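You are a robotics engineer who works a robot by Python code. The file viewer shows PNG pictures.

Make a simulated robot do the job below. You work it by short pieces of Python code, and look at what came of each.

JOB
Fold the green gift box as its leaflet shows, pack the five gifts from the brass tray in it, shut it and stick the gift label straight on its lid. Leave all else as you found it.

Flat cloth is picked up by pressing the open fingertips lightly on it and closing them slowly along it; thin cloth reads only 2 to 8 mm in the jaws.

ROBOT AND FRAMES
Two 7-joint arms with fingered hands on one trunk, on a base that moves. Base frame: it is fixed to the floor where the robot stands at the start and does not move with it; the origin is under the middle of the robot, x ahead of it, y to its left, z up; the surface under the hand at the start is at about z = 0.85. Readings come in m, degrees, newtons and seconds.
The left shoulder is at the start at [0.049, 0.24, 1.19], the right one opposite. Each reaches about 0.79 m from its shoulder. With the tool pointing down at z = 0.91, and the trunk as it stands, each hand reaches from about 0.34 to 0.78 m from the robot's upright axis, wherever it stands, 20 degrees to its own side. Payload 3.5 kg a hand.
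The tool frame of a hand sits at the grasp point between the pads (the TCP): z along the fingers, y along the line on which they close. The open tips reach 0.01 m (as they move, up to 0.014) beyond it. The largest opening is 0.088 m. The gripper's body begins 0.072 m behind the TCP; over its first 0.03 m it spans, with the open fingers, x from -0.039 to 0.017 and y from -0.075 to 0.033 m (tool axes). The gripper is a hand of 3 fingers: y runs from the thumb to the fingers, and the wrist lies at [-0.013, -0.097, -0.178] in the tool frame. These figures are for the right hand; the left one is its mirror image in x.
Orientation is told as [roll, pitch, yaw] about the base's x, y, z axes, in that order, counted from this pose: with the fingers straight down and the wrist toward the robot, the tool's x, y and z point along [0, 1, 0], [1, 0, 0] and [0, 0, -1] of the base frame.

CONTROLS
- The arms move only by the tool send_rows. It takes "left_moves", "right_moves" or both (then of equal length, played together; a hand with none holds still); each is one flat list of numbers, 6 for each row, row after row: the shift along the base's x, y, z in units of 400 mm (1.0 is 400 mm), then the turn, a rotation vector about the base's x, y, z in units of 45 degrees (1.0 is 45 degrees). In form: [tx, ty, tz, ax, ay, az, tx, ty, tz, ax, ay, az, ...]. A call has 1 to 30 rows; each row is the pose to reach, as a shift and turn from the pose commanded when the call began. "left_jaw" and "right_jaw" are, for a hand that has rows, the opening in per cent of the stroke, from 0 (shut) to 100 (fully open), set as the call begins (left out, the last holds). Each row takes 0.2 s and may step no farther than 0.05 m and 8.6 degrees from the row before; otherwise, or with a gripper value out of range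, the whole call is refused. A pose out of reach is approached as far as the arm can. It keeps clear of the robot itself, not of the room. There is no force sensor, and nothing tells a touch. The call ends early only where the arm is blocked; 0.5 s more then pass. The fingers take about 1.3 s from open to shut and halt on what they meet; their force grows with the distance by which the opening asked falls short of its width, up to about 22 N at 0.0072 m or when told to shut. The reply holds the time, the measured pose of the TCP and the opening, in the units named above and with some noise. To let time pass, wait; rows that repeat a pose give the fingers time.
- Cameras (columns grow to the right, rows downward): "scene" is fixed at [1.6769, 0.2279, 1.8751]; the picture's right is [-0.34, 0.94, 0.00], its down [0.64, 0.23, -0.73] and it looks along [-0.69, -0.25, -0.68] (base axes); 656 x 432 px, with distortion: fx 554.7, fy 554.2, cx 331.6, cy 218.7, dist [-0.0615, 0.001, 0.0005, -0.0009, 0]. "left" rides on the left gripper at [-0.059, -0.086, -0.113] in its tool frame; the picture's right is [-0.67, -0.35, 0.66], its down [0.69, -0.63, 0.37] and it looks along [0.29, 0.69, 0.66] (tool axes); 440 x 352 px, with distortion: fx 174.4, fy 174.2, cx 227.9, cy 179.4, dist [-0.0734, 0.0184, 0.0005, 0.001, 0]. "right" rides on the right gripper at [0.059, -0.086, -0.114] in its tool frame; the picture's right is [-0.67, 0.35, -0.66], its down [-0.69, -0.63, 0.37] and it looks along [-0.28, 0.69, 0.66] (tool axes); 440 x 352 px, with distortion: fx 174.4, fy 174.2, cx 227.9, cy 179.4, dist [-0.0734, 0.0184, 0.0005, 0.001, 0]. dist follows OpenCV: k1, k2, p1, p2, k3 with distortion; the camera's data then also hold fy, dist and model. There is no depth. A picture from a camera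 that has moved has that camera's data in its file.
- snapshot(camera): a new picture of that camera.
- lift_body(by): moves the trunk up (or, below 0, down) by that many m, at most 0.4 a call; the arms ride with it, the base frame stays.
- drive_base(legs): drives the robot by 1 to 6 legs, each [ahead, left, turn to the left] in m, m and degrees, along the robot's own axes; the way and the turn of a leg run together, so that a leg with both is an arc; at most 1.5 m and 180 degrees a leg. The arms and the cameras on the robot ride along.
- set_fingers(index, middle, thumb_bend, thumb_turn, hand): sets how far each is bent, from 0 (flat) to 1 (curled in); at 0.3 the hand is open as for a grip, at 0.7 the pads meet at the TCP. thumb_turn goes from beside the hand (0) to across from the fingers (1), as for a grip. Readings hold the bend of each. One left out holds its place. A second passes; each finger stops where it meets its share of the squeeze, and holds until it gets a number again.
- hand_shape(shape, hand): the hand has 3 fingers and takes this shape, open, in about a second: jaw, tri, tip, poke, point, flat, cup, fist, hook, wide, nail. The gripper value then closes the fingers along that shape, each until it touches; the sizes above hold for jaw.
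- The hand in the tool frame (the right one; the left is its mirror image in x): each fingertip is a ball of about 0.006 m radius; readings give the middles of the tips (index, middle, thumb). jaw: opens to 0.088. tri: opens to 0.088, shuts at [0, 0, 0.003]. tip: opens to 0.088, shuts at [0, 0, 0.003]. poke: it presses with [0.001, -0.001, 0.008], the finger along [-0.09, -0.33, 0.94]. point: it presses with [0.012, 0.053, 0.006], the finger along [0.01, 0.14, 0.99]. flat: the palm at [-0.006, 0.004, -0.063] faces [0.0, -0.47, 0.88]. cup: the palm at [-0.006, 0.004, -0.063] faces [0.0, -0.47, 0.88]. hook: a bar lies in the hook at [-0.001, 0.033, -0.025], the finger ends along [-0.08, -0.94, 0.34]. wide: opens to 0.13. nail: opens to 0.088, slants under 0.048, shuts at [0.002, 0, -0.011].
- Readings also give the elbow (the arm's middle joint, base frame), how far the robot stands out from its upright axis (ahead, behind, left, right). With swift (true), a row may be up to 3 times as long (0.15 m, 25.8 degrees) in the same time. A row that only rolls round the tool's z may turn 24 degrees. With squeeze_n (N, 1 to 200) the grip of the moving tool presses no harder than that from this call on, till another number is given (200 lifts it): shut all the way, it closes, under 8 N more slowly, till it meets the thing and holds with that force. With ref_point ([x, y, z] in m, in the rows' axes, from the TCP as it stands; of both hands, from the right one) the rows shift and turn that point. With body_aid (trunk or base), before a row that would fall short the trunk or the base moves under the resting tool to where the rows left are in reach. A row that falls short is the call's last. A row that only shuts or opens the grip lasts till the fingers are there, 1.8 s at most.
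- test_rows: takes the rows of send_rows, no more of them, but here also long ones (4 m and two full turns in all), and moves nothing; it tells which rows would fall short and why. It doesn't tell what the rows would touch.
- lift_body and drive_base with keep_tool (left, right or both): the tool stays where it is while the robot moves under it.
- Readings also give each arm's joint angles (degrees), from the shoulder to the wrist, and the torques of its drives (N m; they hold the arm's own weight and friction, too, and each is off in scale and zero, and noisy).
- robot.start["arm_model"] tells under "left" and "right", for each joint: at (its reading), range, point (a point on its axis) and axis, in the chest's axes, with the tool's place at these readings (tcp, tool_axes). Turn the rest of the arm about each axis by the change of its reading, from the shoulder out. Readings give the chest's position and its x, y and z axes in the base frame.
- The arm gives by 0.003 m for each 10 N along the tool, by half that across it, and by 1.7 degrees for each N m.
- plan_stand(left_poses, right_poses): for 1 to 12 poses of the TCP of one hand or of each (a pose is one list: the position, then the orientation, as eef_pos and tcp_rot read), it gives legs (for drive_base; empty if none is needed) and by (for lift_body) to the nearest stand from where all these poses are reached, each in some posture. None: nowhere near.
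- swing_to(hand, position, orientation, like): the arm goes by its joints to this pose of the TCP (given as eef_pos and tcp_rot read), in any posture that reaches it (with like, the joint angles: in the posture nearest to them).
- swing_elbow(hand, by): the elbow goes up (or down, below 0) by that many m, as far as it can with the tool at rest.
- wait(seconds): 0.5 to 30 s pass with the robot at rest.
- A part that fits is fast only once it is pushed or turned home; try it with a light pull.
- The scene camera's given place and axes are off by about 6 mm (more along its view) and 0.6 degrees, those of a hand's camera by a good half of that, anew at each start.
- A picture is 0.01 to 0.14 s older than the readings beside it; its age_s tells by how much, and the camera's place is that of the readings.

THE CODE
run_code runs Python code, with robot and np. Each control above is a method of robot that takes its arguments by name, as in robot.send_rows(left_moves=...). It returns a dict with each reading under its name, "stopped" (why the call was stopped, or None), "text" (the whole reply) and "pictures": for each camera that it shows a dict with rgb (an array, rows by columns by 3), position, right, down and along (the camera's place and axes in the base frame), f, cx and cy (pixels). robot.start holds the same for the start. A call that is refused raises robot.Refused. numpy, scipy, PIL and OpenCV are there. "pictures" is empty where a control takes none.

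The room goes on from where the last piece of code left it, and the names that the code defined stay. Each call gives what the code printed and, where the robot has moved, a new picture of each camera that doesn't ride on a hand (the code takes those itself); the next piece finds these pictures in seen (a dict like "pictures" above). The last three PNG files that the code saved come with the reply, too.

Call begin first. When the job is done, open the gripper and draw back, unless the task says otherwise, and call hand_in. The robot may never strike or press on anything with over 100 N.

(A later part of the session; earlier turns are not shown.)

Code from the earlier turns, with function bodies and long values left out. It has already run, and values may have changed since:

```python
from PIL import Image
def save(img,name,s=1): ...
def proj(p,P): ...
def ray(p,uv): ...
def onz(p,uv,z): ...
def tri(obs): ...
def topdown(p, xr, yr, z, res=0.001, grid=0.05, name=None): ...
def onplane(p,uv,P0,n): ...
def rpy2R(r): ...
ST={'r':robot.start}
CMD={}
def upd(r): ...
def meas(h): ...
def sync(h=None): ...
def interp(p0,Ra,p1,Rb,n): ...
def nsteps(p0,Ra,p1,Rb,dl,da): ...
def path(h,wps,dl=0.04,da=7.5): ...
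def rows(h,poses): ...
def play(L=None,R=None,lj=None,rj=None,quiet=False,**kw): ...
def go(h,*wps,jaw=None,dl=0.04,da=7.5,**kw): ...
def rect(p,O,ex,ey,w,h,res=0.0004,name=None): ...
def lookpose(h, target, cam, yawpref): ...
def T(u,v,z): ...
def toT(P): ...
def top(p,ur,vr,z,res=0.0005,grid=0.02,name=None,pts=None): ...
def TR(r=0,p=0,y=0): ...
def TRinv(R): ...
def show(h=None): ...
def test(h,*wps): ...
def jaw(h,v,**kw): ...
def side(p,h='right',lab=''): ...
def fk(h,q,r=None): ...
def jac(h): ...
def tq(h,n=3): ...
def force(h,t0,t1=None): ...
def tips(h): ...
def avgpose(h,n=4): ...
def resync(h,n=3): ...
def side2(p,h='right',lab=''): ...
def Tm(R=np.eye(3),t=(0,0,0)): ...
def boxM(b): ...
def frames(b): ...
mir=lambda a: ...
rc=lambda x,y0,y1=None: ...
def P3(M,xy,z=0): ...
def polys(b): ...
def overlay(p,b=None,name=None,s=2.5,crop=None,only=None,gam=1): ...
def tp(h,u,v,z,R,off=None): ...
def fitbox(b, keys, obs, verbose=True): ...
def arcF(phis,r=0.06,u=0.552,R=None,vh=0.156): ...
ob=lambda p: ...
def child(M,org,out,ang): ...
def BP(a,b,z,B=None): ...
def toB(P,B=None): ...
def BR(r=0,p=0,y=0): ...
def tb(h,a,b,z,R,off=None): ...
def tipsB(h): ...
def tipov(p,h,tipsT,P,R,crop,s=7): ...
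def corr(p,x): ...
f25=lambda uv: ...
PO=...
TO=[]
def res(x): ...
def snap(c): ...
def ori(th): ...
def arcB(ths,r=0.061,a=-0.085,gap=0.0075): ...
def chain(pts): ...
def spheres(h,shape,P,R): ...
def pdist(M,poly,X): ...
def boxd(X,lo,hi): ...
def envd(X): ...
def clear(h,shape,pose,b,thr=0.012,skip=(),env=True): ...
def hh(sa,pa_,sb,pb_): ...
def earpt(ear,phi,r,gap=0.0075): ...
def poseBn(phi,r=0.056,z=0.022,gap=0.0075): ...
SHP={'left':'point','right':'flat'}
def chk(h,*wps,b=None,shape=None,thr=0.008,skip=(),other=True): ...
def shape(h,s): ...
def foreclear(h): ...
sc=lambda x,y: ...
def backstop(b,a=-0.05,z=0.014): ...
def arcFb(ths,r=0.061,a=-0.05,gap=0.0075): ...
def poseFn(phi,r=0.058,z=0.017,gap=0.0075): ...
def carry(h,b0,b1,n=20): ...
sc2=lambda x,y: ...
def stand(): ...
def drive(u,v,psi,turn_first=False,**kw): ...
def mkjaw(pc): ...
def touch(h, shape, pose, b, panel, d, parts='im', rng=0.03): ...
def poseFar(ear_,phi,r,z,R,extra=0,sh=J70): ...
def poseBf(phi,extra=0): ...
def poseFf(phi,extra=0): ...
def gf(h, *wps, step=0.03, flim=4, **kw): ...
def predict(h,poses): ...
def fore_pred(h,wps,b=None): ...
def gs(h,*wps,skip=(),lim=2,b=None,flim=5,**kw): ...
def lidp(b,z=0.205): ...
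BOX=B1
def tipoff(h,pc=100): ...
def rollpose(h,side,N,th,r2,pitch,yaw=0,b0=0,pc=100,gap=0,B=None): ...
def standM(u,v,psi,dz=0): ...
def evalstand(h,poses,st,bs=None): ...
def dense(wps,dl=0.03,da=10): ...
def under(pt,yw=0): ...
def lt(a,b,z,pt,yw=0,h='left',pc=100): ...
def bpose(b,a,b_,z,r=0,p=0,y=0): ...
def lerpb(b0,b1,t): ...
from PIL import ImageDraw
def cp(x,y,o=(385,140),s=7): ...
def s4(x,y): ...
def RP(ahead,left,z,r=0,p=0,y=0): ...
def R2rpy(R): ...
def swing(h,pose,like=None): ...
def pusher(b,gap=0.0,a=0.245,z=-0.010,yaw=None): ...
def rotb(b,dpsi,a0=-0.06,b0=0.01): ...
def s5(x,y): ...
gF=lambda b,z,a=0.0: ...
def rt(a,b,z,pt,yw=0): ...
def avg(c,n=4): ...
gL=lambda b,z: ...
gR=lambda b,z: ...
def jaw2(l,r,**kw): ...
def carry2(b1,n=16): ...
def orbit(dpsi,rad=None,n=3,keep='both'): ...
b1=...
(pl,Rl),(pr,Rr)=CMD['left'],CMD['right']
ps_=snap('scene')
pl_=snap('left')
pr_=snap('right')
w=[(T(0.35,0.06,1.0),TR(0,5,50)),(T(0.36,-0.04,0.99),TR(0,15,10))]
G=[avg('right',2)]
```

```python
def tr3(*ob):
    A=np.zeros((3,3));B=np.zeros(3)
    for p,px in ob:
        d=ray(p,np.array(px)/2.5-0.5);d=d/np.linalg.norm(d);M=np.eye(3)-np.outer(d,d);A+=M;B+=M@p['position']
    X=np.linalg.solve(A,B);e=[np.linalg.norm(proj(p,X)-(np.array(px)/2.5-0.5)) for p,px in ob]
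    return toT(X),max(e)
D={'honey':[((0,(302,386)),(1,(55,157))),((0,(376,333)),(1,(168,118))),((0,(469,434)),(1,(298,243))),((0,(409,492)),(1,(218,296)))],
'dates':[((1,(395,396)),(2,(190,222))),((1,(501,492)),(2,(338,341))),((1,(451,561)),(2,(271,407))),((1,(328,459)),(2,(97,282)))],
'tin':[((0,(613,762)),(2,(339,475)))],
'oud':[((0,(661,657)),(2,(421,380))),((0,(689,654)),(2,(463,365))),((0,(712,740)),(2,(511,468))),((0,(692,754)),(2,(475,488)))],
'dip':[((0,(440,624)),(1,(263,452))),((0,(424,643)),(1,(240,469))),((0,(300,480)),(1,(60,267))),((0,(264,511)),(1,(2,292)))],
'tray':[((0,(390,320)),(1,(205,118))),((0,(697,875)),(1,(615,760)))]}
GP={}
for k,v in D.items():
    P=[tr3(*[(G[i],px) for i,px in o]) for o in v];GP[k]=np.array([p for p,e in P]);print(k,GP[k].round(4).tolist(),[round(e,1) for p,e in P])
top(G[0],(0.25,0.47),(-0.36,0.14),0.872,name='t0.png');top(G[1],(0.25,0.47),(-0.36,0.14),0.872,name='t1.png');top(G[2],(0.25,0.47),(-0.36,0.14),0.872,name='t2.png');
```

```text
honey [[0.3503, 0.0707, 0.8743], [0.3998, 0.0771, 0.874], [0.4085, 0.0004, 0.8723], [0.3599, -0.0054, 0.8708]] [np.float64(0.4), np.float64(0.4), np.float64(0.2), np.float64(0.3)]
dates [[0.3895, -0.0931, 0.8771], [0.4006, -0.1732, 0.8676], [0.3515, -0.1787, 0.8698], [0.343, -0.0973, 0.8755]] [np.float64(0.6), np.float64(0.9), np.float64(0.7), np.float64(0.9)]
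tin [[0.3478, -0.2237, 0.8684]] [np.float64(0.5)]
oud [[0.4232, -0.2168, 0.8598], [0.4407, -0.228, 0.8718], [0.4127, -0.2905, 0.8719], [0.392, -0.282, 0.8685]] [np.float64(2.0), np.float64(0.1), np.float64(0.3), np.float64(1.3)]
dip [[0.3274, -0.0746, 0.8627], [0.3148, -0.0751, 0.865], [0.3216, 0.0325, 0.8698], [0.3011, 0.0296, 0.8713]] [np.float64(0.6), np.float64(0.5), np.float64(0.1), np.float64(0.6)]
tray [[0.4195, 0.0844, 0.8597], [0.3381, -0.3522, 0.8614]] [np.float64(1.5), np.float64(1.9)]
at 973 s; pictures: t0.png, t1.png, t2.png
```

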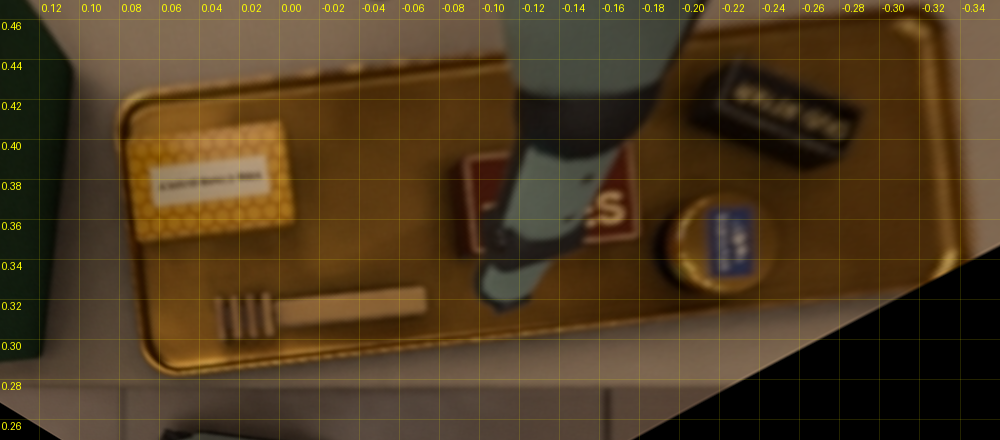

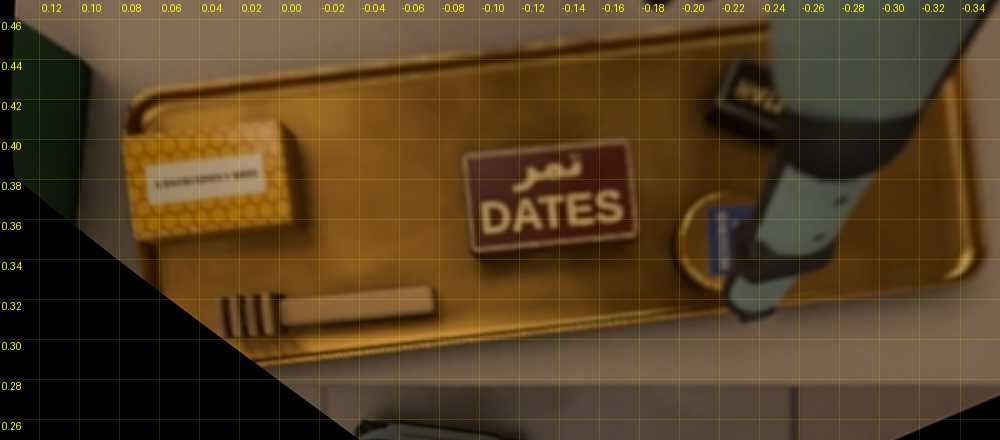

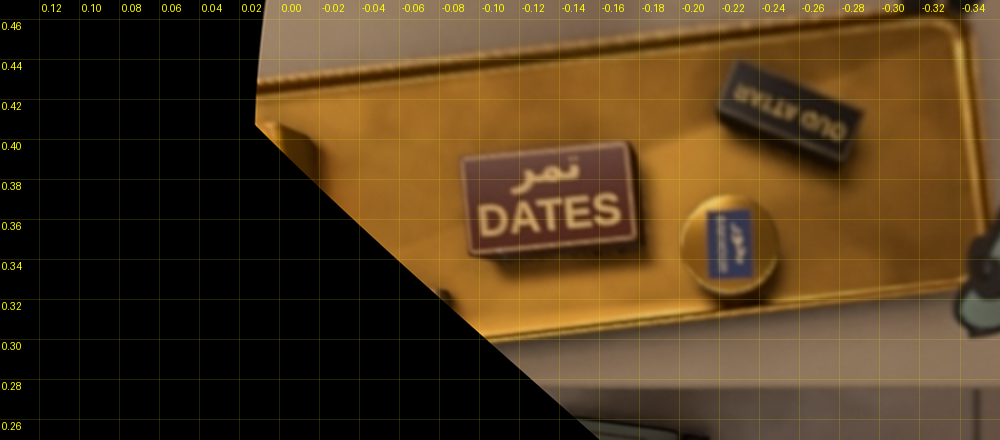

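```python
gs('left',(T(0.27,0.40,0.99),TR(0,0,-5)),(T(0.27,0.48,0.98),TR(0,0,0)))
gs('right',(T(0.36,-0.15,1.0),TR(0,0,0)))
drive(-0.11,0.17,0)
GF={'honey':(0.380,0.036,6.7,0.052),'dates':(0.371,-0.135,5.5,0.051),'tin':(0.347,-0.224,0,0.05),'oud':(0.414,-0.255,-22,0.028),'dip':(0.3155,-0.022,5,0.013)}
pk=lambda k,z,p=0:(T(GF[k][0],GF[k][1],z),TR(0,p,GF[k][2]))
pc_=lambda a,b,z,p=0,y=0:(BP(a,b,z),BR(0,p,90+y))
w=[pk('honey',0.97),pk('honey',0.864),pk('honey',0.975),pc_(0.1,-0.02,0.122),pc_(-0.052,-0.0,0.122),pc_(-0.052,0.018,0.1),pc_(-0.052,0.018,0.014)]
print(chk('right',*w,shape=mkjaw(75),skip=('tray','table','base')),fore_pred('right',w));test('right',*w);show()
```

```text
left uvz [0.2704 0.4807 0.9806] rpy [ 0.1 -0.2  0.4] w 0.0438 err [0.4 0.7 0.6] q [ -12   58   38  129   93 -103   53] elb [-0.07  0.56  1.02]
right uvz [ 0.3611 -0.1491  0.998 ] rpy [-0.2  0.3 -0. ] w 0.0813 err [ 1.1  0.9 -2. ] q [ 109   64 -102  114   81  -63   95] elb [ 0.1  -0.38  1.28]
drive None [-0.104  0.167  0.1  ]
left uvz [0.2424 0.6346 0.9801] rpy [ 0.3 -0.3  8. ] w 0.0438 err [0. 0. 0.] q [ -12   59   38  129   93 -103   53] elb [-0.11  0.67  1.02]
right uvz [0.4174 0.0243 0.9987] rpy [-0.1  0.3  7.6] w 0.0813 err [0. 0. 0.] q [ 109   64 -102  114   81  -63   95] elb [ 0.19 -0.24  1.28]
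{('m', 'L'): 6} ({}, array([0.24, 0.03, 1.18]), array([ 103.,    6., -103.,   72.,   84.,  -78.,  128.]))
every row is in reach
left uvz [0.2424 0.6346 0.9801] rpy [ 0.3 -0.3  8. ] w 0.0438 err [0. 0. 0.] q [ -12   59   38  129   93 -103   53] elb [-0.11  0.67  1.02]
right uvz [0.4174 0.0243 0.9987] rpy [-0.1  0.3  7.6] w 0.0813 err [0. 0. 0.] q [ 109   64 -102  114   81  -63   95] elb [ 0.19 -0.24  1.28]
at 984 s; pictures: scene
```

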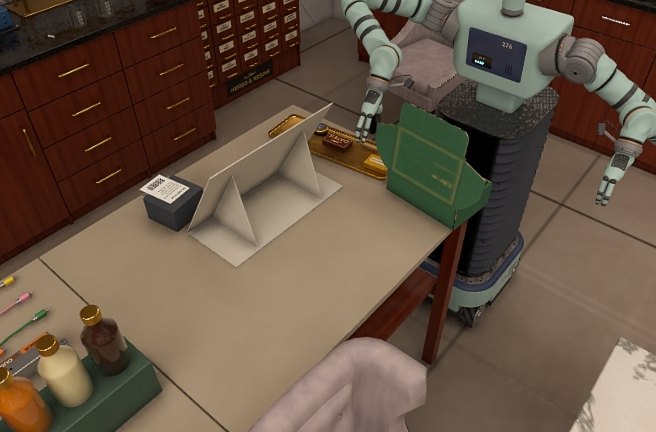

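```python
jaw('right',76);SHP['right']=mkjaw(76)
gs('right',(T(0.375,0.02,0.99),TR(0,0,6.7)),pk('honey',0.91),skip=('tray',))
SZ={'honey':(0.077,0.052,0.874),'dates':(0.085,0.051,0.874),'tin':(0.05,0.05,0.870),'oud':(0.068,0.028,0.872),'dip':(0.104,0.013,0.866)}
def topg(k,p,name='t0.png',z=None):
    u,v,y,w=GF[k];l,w,zz=SZ[k];z=z or zz
    top(p,(u-0.07,u+0.07),(v-0.09,v+0.09),z,res=0.0002,grid=0.01,name=name)
    im=Image.open(name).convert('RGB');d=ImageDraw.Draw(im);c,s=np.cos(np.radians(y)),np.sin(np.radians(y))
    Q=[(x*c-yy*s,x*s+yy*c) for x,yy in ((w/2,l/2),(w/2,-l/2),(-w/2,-l/2),(-w/2,l/2),(w/2,l/2))]
    d.line([((0.09-dv)/0.0002,(0.07-du)/0.0002) for du,dv in Q],fill=(255,0,255));im.save(name)
p=avg('right',2);topg('honey',p);save(p['rgb'],'r.png',2)
overlay(snap('scene'),BOX,'o.png',s=4,crop=(260,70,560,340))
```

```text
right uvz [0.3802 0.0344 0.9102] rpy [ 0.1 -0.1  6.8] w 0.0653 err [ 0.2 -1.6  0.2] q [  98   59 -104  120   62  -66  114] elb [ 0.21 -0.23  1.23]
at 988 s; pictures: scene, t0.png, r.png, o.png
```

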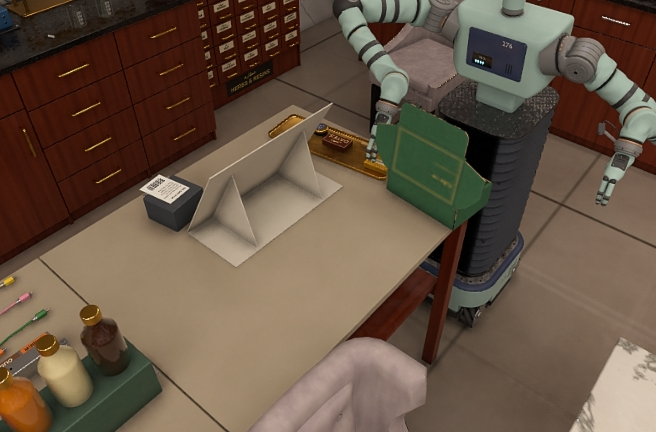

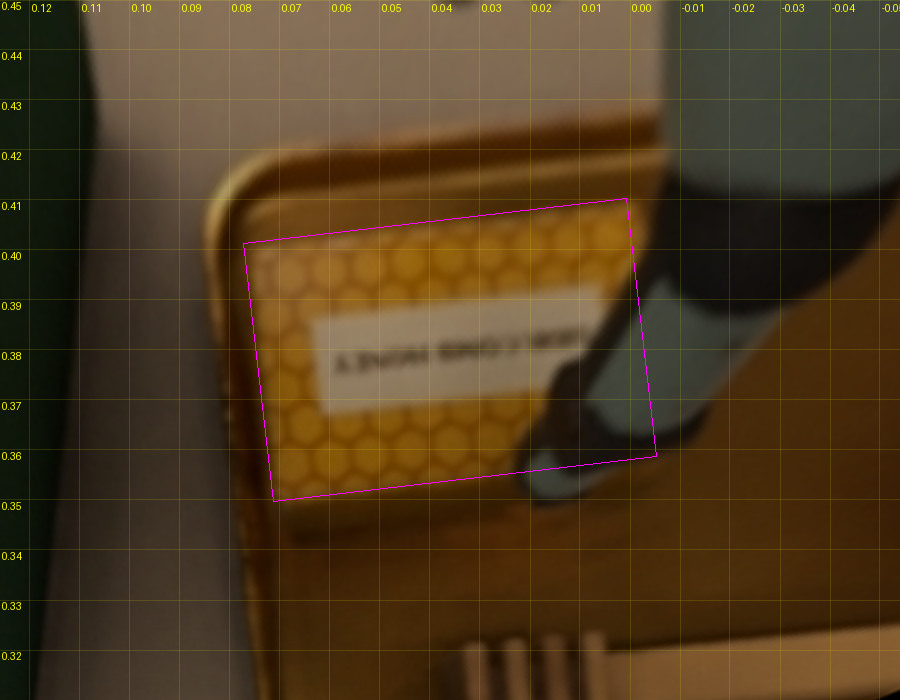

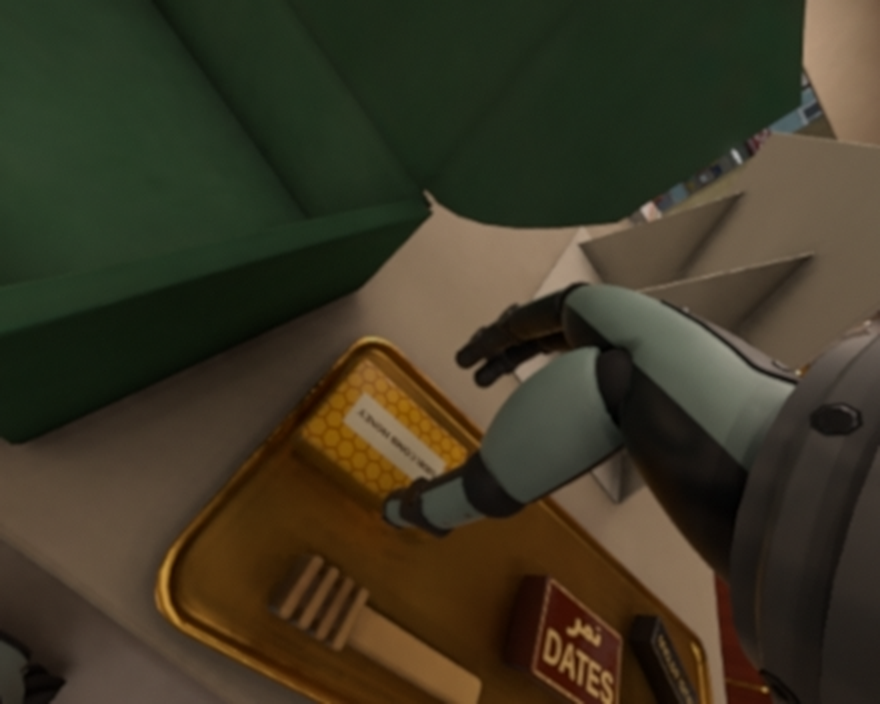

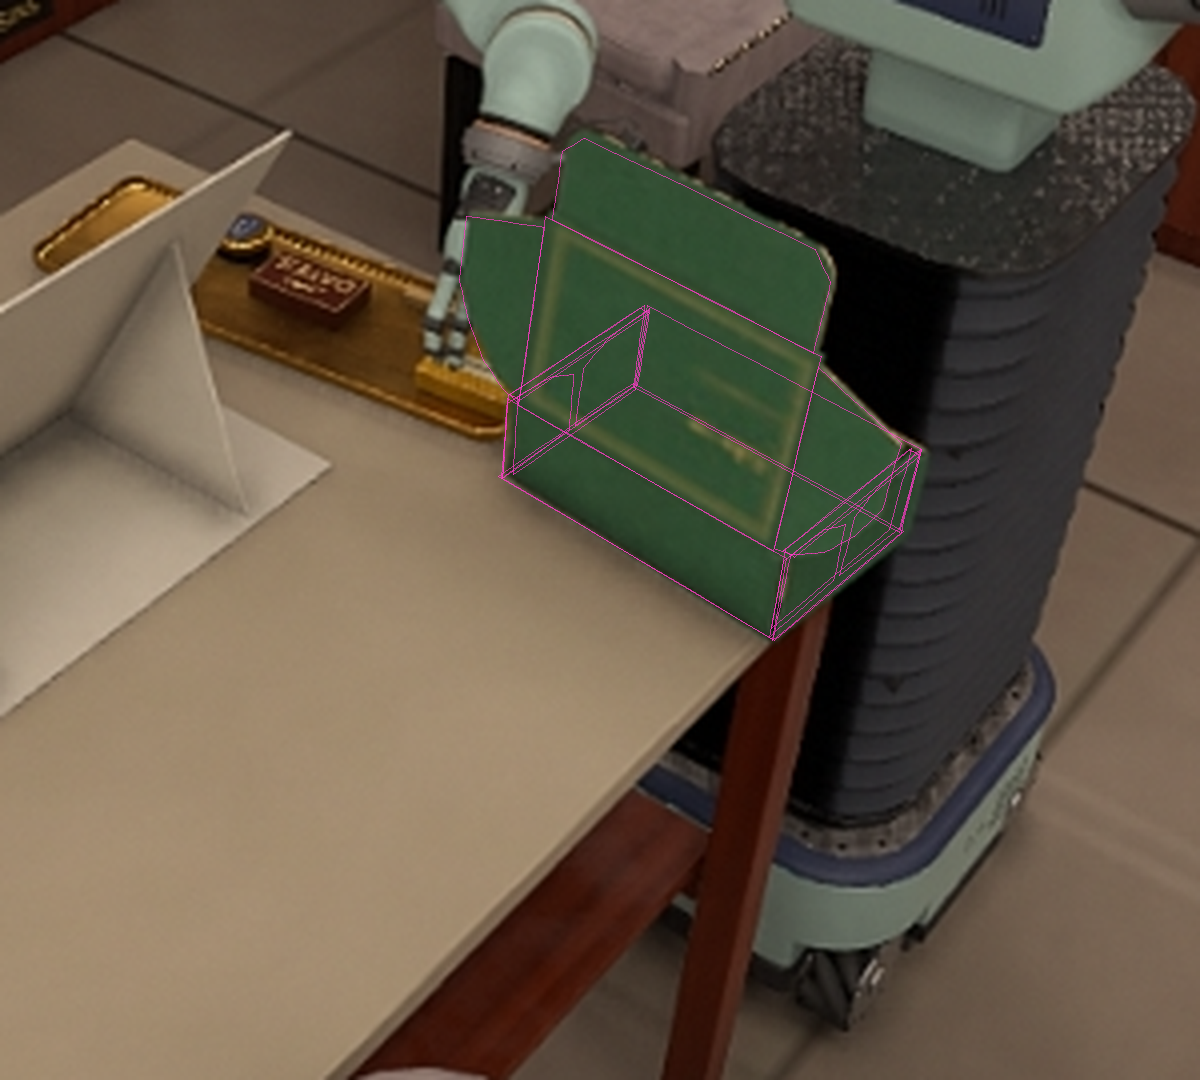

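```python
def grip(h,n=12,tmax=4):
    jaw(h,0,squeeze_n=n);w0=None
    for i in range(tmax*2):
        upd(robot.wait(seconds=0.5));w=ST['r'][h+'_width']
        if w0 is not None and abs(w-w0)<0.0004:break
        w0=w
    print('grip',w,np.round(ST['r'][h+'_fingertips'],4).tolist())
go('right',pk('honey',0.867),dl=0.012)
grip('right',12)
go('right',pk('honey',0.885),dl=0.006,quiet=True)
go('right',pk('honey',0.90),(T(0.36,0.03,0.93),TR(0,0,3)),(T(0.355,0.03,0.975),TR(0,0,-2)),dl=0.02)
save(snap('right')['rgb'],'r.png',2)
```

```text
right uvz [0.3797 0.0351 0.8665] rpy [ 0.1 -0.2  6.9] w 0.0653 err [-0.3 -0.9 -0.5] q [  92   56 -105  117   55  -66  116] elb [ 0.21 -0.22  1.2 ]
grip 0.0453 [[0.0052, 0.0277, 0.0034], [-0.0106, 0.0276, 0.0032], [-0.0003, -0.0325, 0.0029]]
right uvz [0.3543 0.028  0.9744] rpy [ 0.1  0.  -1.9] w 0.0451 err [-0.7 -2.  -0.6] q [ 108   64 -103  128   77  -78  124] elb [ 0.19 -0.24  1.27]
at 995 s; pictures: scene, r.png
```

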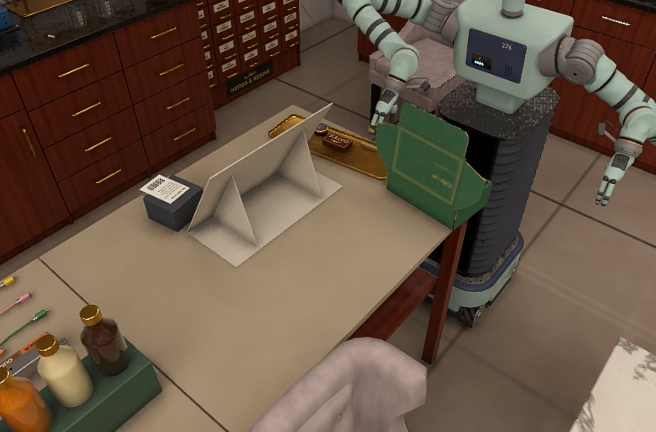

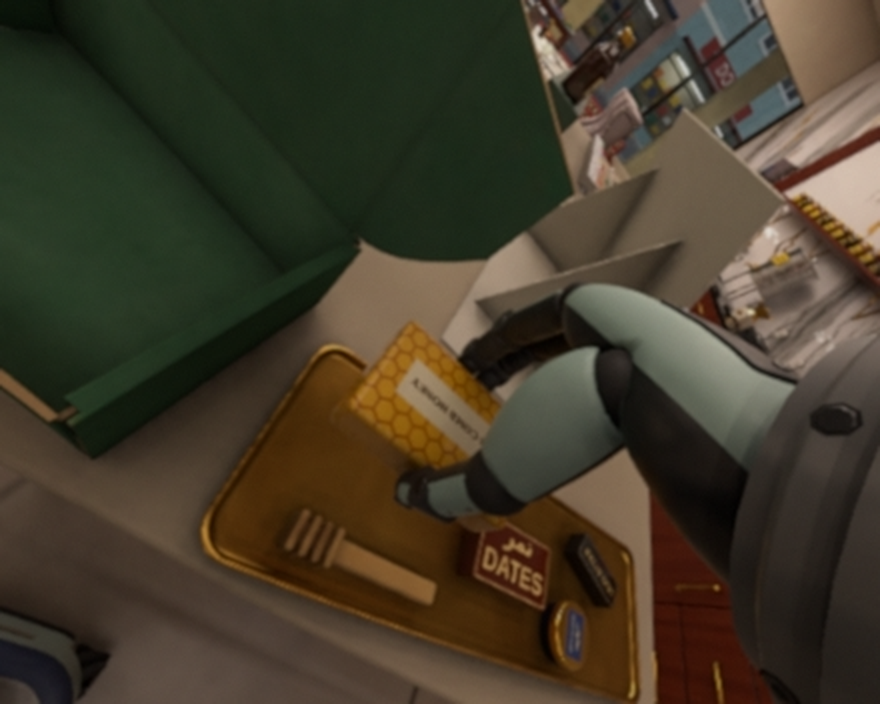

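```python
SHP['right']=mkjaw(56)
def place(a,b,z,pc,p=0,y=0,zt=0.122):
    w=[pc_(0.1,-0.02,zt,p,y),pc_(a,min(b,0.0),zt,p,y),pc_(a,b,0.09,p,y),pc_(a,b,z+0.012,p,y)]
    gs('right',*w,skip=('table','base','tray'),dl=0.03)
    go('right',pc_(a,b,z,p,y),dl=0.004)
    jaw('right',pc);upd(robot.wait(seconds=0.7));SHP['right']=mkjaw(pc)
    gs('right',pc_(a,b,0.06,p,y),pc_(a,min(b,0.0),zt,p,y),skip=('table','base'),dl=0.02)
place(-0.05,0.019,0.015,72)
pr_=snap('right');overlay(pr_,BOX,'r.png',gam=0.7)
```

```text
right uvz [0.4082 0.284  0.879 ] rpy [ 0.   0.  -4.8] w 0.045 err [-0.  -2.2 -1. ] q [ 103    8 -101   74   84  -80  128] elb [0.25 0.02 1.18]
right uvz [0.408  0.2845 0.8657] rpy [-0.   0.1 -4.6] w 0.045 err [-0.2 -1.6 -2.3] q [ 102    7 -101   73   82  -79  128] elb [0.25 0.03 1.17]
right uvz [0.3892 0.2871 0.9754] rpy [ 0.1  0.  -4.6] w 0.0639 err [-0.2 -0.7  0.4] q [114  14 -96  83  95 -87 130] elb [0.25 0.01 1.25]
at 1003 s; pictures: scene, r.png
```

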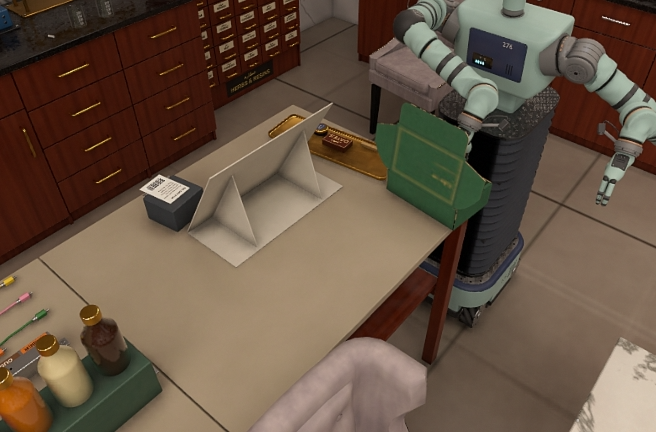

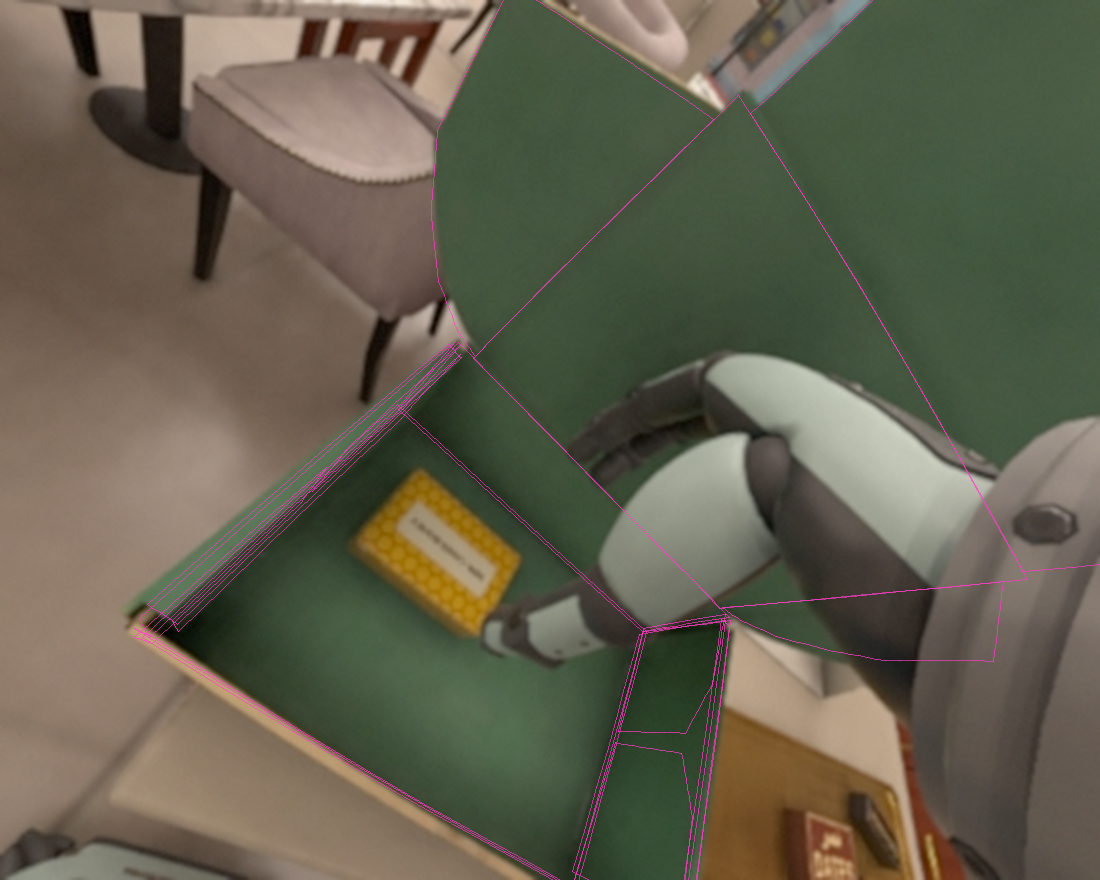

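```python
CAL=[pr_]
def hover(k,pc,z=0.91,p=0):
    jaw('right',pc);SHP['right']=mkjaw(pc)
    gs('right',pc_(0.12,-0.025,0.125),(T(0.35,0.03,0.975),TR(0,0,0)),pk(k,0.95,p),pk(k,z,p),skip=('tray',))
    q=avg('right',2);topg(k,q);save(q['rgb'],'r.png',2);return q
q=hover('dates',78)
```

```text
right uvz [ 0.3708 -0.1356  0.9084] rpy [-0.2  0.3  5.6] w 0.0694 err [-0.2 -0.6 -1.6] q [  93   87 -108  121   58  -45   86] elb [ 0.1  -0.33  1.24]
Traceback (most recent call last):
  File "code152", line 6, in <module>
    q=hover('dates',78)
  File "code152", line 5, in hover
    q=avg('right',2);topg(k,q);save(q['rgb'],'r.png',2);return q
  File "code139", line 3, in avg
    ps=[snap(c) for i in range(n)];p=dict(ps[-1]);p['rgb']=np.mean([q['rgb'].astype(float) for q in ps],0).astype(np.uint8);return p
        ~~~~^^^
  File "code36", line 2, in snap
    def snap(c): return corr(robot.snapshot(camera=c)['pictures'][c],CAL[c])
                                                                     ~~~^^^
TypeError: list indices must be integers or slices, not str
at 1008 s; pictures: scene
```

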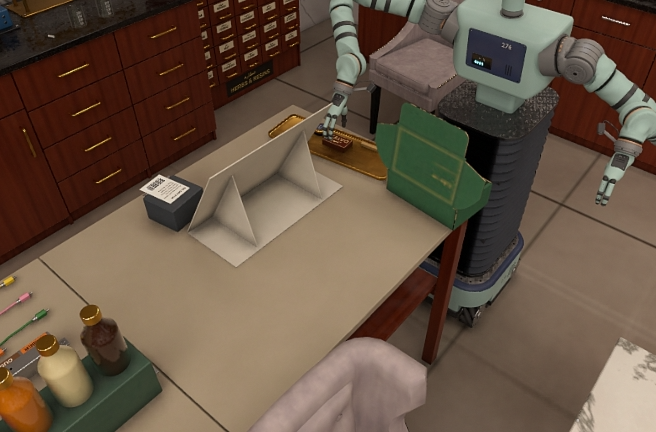

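```python
PICS=CAL
def _recal():
    f25=lambda uv:np.array(uv)/2.5-0.5
    X0=np.zeros((6,2))
    for c,p,d in PO:
        for k,uv in d.items():X0[k]=onz(p,f25(uv),0.853)[:2]
    idx={'left':0,'right':6,'scene':12}
    def res(x):
        o=[]
        for c,p,d in PO:
            q=corr(p,x[idx[c]:idx[c]+6])
            for k,uv in d.items():o+=list((proj(q,np.r_[x[18+2*k:20+2*k]*0.001+X0[k],0.853])-f25(uv))/0.7)
        for h,p,X,uv in TO:o+=list((proj(corr(p,x[idx[h]:idx[h]+6]),X)-uv)/1.0)
        o+=list(x[:18]/np.array([2.5]*3+[0.3]*3+[2.5]*3+[0.3]*3+[5,5,9]+[0.5]*3))
        return np.array(o)
    from scipy.optimize import least_squares
    r=least_squares(res,np.zeros(30));return {c:r.x[i:i+6] for c,i in idx.items()}
CAL=_recal();print({k:v.round(2) for k,v in CAL.items()})
print(snap('scene')['position']-ps_['position'],snap('scene')['along']-ps_['along'])
q=avg('right',2);topg('dates',q);save(q['rgb'],'r.png',2)
```

```text
{'left': array([-3.59,  1.43, -1.03, -0.28,  0.08,  0.22]), 'right': array([ 0.02,  1.26,  5.16,  0.17, -0.31,  0.14]), 'scene': array([-0.65, -0.88, -1.92,  0.3 , -0.08, -0.24])}
[0. 0. 0.] [0. 0. 0.]
at 1008 s; pictures: t0.png, r.png
```

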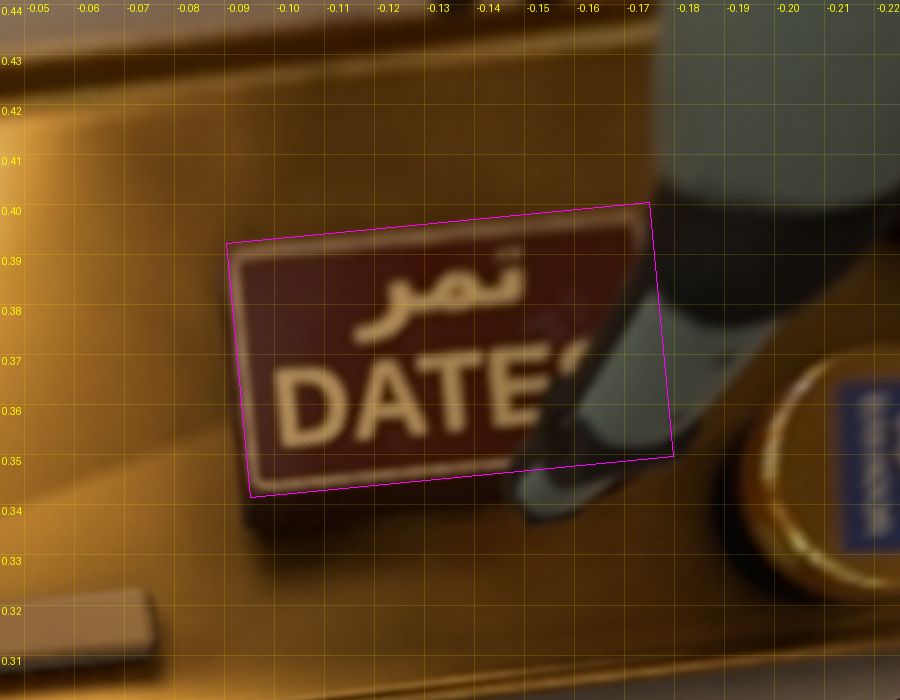

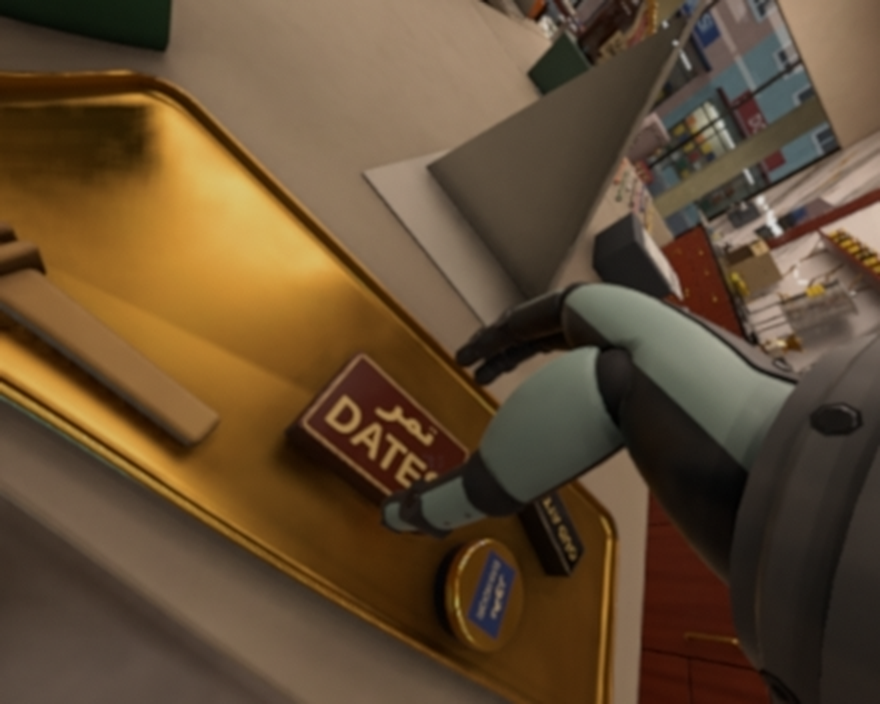

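```python
go('right',pk('dates',0.867),dl=0.012)
grip('right',14)
go('right',pk('dates',0.885),dl=0.006,quiet=True)
go('right',pk('dates',0.92),(T(0.355,-0.05,0.97),TR(0,0,0)),(T(0.355,0.03,0.975),TR(0,0,-2)),dl=0.025)
save(snap('right')['rgb'],'r.png',2)
```

```text
right uvz [ 0.3711 -0.1363  0.8647] rpy [-0.1  0.3  5.6] w 0.0694 err [ 0.1 -1.3 -2.3] q [  86   83 -107  118   48  -43   92] elb [ 0.11 -0.32  1.21]
grip 0.0431 [[0.0042, 0.0279, 0.0035], [-0.0088, 0.0284, 0.0031], [-0.0008, -0.0299, 0.0025]]
right uvz [0.3556 0.0295 0.9741] rpy [ 0.2 -0.1 -2.1] w 0.0428 err [ 0.6 -0.5 -0.9] q [ 108   64 -102  128   78  -79  124] elb [ 0.19 -0.24  1.27]
at 1015 s; pictures: scene, r.png
```

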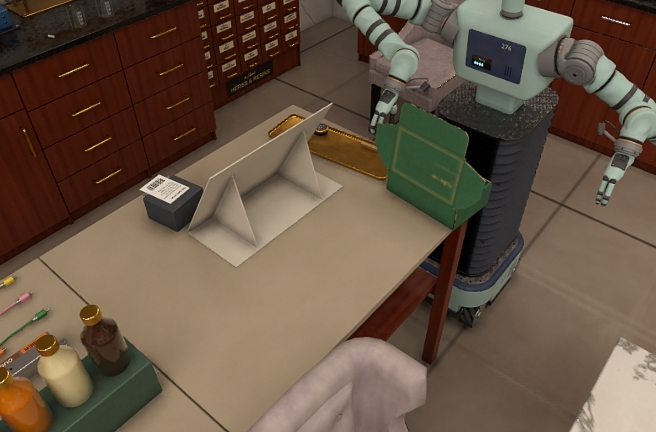

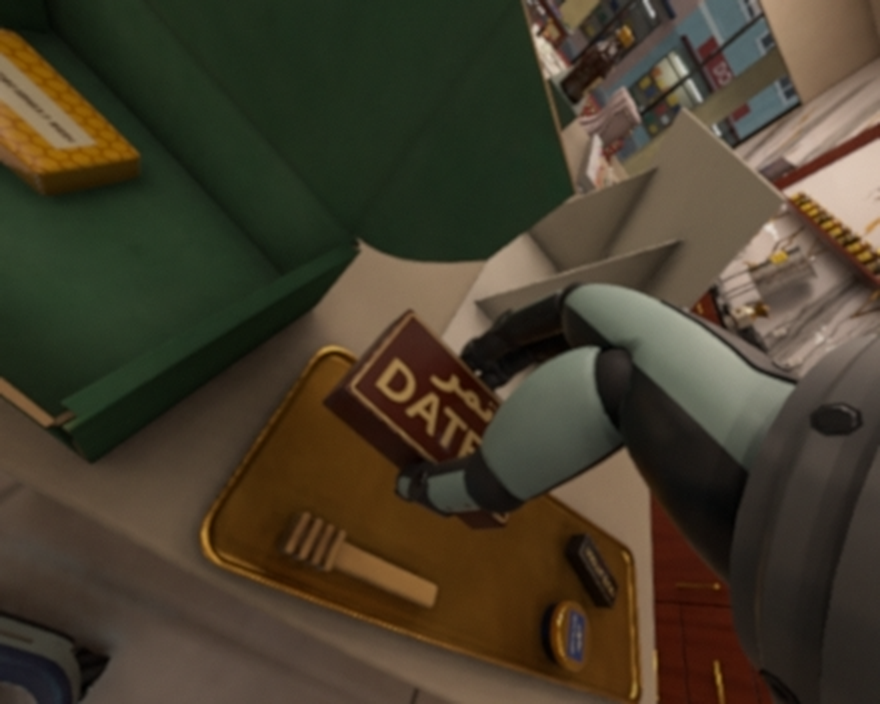

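```python
SHP['right']=mkjaw(55)
place(0.043,0.019,0.015,70)
pr_=snap('right');overlay(pr_,BOX,'r0.png',gam=0.7);PICS.append(pr_)
GF['dip']=(0.3145,-0.012,5,0.013);SZ['dip']=(0.104,0.013,0.866)
q=hover('dip',35,0.905)
```

```text
right uvz [0.4002 0.1917 0.8797] rpy [ 0.  -0.3 -5.1] w 0.0425 err [ 0.  -1.8 -0.3] q [ 102   26 -102   95   78  -82  134] elb [ 0.26 -0.06  1.2 ]
right uvz [0.401  0.1921 0.8673] rpy [-0.  -0.2 -5.1] w 0.0424 err [ 0.9 -1.4 -0.7] q [ 100   25 -102   94   76  -81  134] elb [ 0.26 -0.06  1.19]
right uvz [0.3818 0.1939 0.9751] rpy [ 0.1 -0.3 -5.1] w 0.0615 err [ 0.5 -1.3  0.1] q [113  32 -98 104  91 -87 134] elb [ 0.25 -0.08  1.26]
right uvz [ 0.314  -0.0141  0.9043] rpy [0.1 0.1 4.8] w 0.0299 err [-0.5 -2.1 -0.7] q [  93   71 -104  136   56  -74  120] elb [ 0.17 -0.28  1.22]
at 1028 s; pictures: scene, r0.png, t0.png, r.png
```

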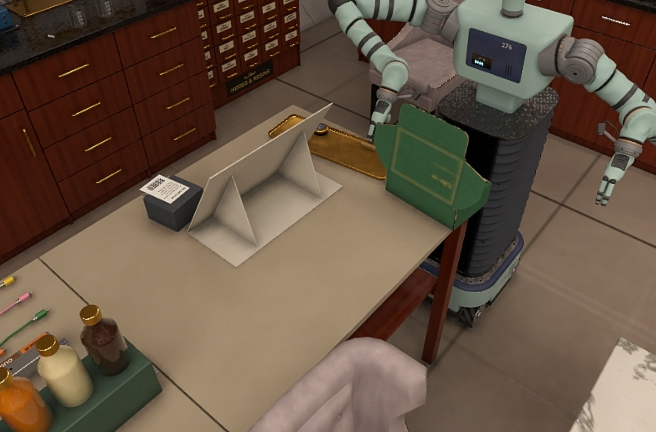

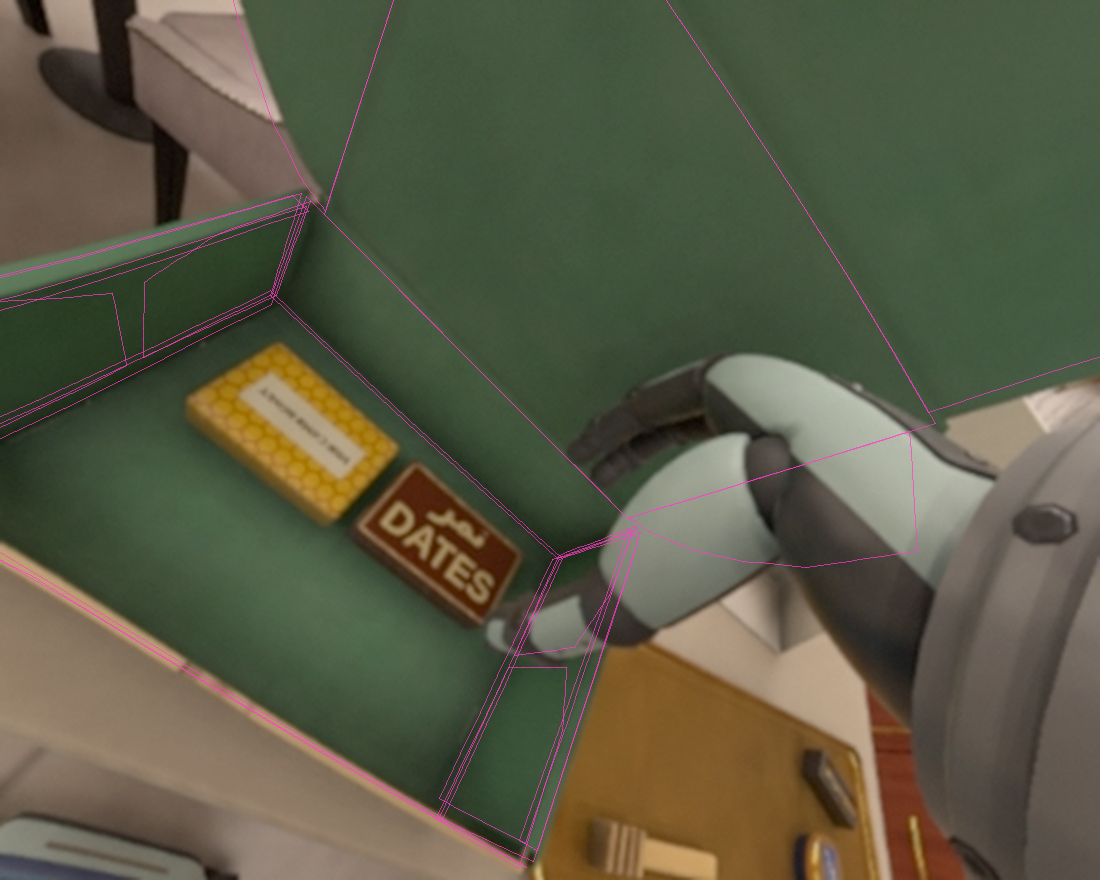

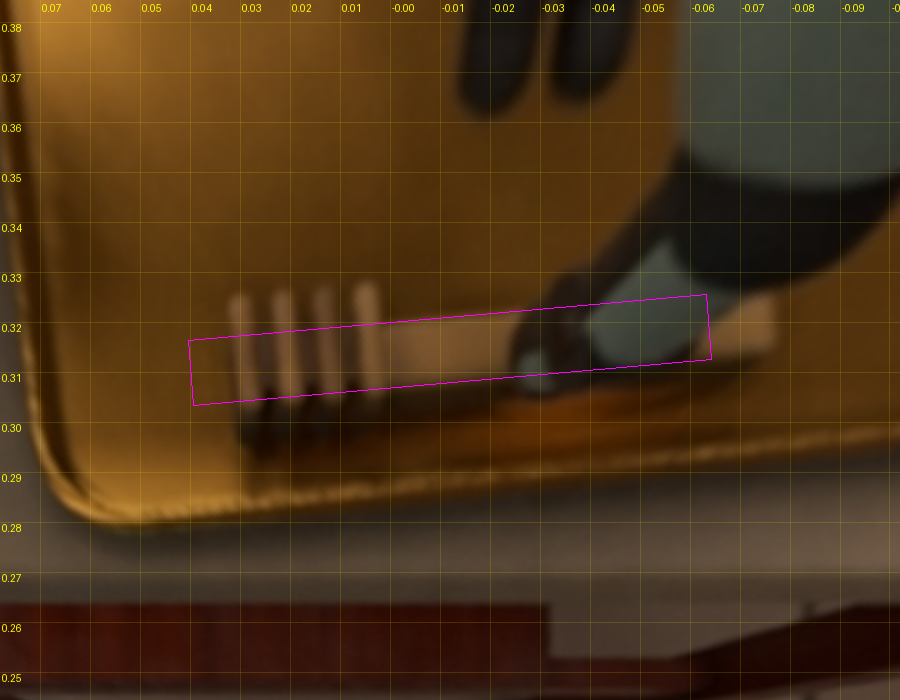

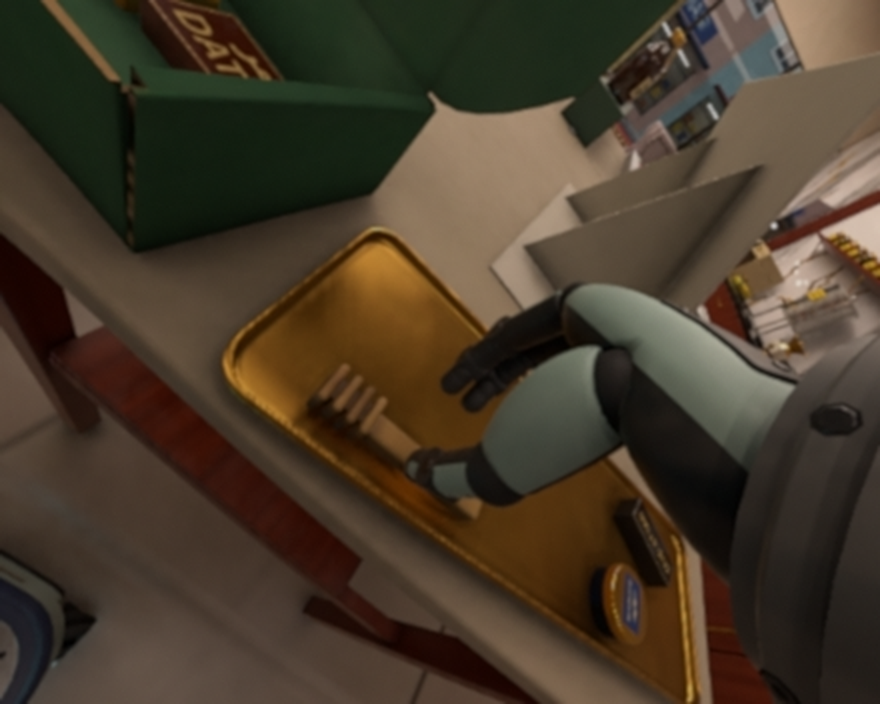

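```python
jaw('right',25);upd(robot.wait(seconds=0.5));print(ST['r']['right_fingertips'])
GF['dip']=(0.3175,-0.011,5,0.013)
go('right',pk('dip',0.88),dl=0.012,quiet=True);go('right',pk('dip',0.8655),dl=0.005)
grip('right',8)
go('right',pk('dip',0.885),dl=0.006,quiet=True)
go('right',(T(0.33,0.0,0.93),TR(0,0,3)),(T(0.345,0.03,0.975),TR(0,0,-2)),dl=0.02)
q=snap('right');save(q['rgb'],'r.png',2);print(ST['r']['right_fingertips'])
```

```text
[[0.0056, 0.0163, 0.0029], [-0.0085, 0.0162, 0.0038], [0.0002, -0.0181, 0.0029]]
right uvz [ 0.3175 -0.0117  0.8636] rpy [0.1 0.1 4.8] w 0.0211 err [ 0.  -0.7 -1.9] q [  89   68 -106  132   49  -72  123] elb [ 0.18 -0.27  1.2 ]
grip 0.0092 [[0.0036, 0.0112, 0.0031], [-0.0101, 0.0098, 0.0036], [0.0001, -0.0107, 0.0027]]
right uvz [0.3456 0.0294 0.9764] rpy [-0.1 -0.2 -1.7] w 0.0111 err [ 0.6 -0.6  1.4] q [ 107   64 -101  131   78  -81  125] elb [ 0.19 -0.24  1.27]
[[0.0036, 0.0112, 0.0031], [-0.0088, 0.011, 0.0037], [0.0001, -0.0122, 0.0016]]
at 1037 s; pictures: scene, r.png
```

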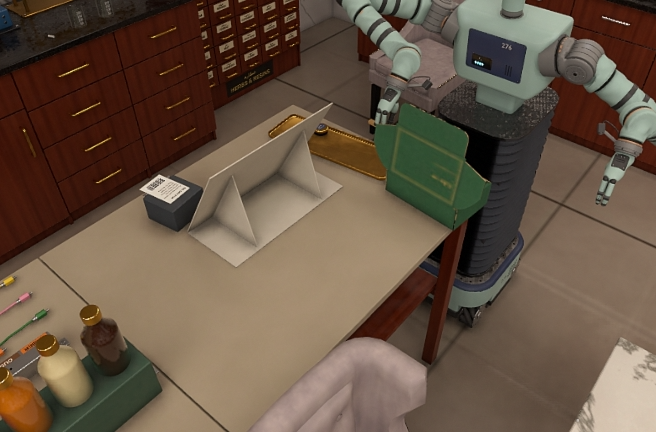

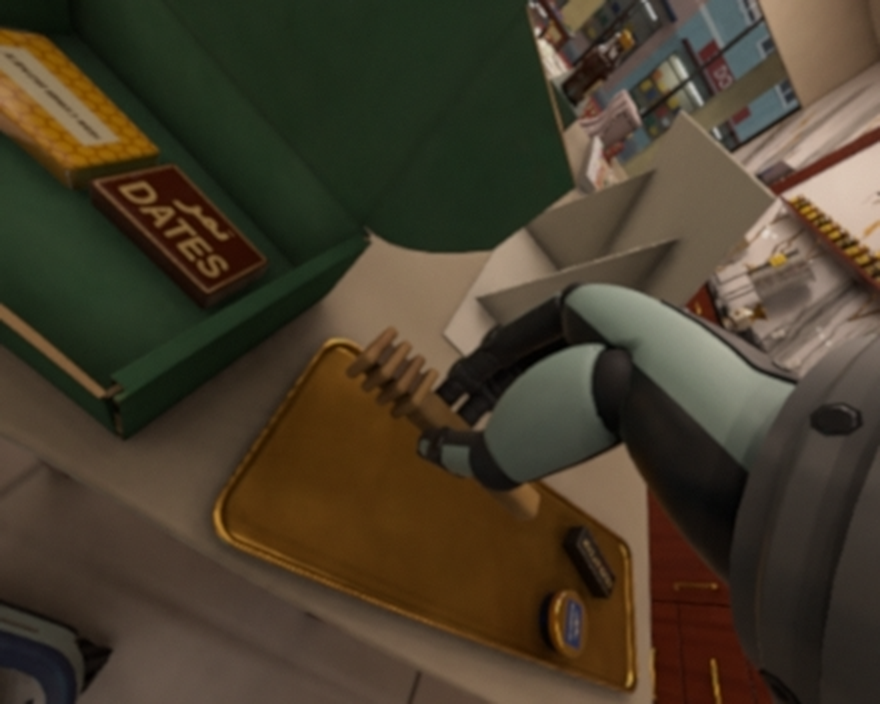

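```python
SHP['right']=mkjaw(25)
for b_,p_ in ((-0.04,5),(-0.04,8),(-0.038,8)): print(b_,p_,clear('right',mkjaw(28),pc_(-0.046,b_,0.0145,p_),BOX,0.015,skip=('base','table')))
place(-0.046,-0.039,0.0145,26,p=8)
pr_=snap('right');overlay(pr_,BOX,'r0.png',gam=0.7);PICS.append(pr_)
q=hover('oud',52,0.905)
```

```text
-0.04 5 [('t', 'F', 4)]
-0.04 8 [('t', 'F', 7)]
-0.038 8 [('t', 'F', 9)]
right uvz [0.3513 0.2858 0.8784] rpy [ 0.   7.8 -5. ] w 0.012 err [ 1.1 -1.4 -1.1] q [ 106   10 -100   83   92  -82  132] elb [0.25 0.02 1.2 ]
right uvz [0.3496 0.2862 0.8675] rpy [ 0.1  7.8 -5. ] w 0.012 err [-0.5 -1.1  0. ] q [ 105    9 -101   82   91  -81  132] elb [0.25 0.02 1.18]
right uvz [0.3505 0.2864 0.9746] rpy [ 0.1  7.8 -5. ] w 0.0249 err [ 0.4 -0.9 -0.4] q [115  16 -94  87 104 -88 130] elb [0.24 0.01 1.26]
right uvz [ 0.4143 -0.2568  0.9035] rpy [  0.2   0.2 -21.8] w 0.0448 err [ 0.3 -1.8 -1.5] q [  92   88 -109  104   66  -49   95] elb [ 0.1  -0.33  1.23]
at 1050 s; pictures: scene, r0.png, t0.png, r.png
```

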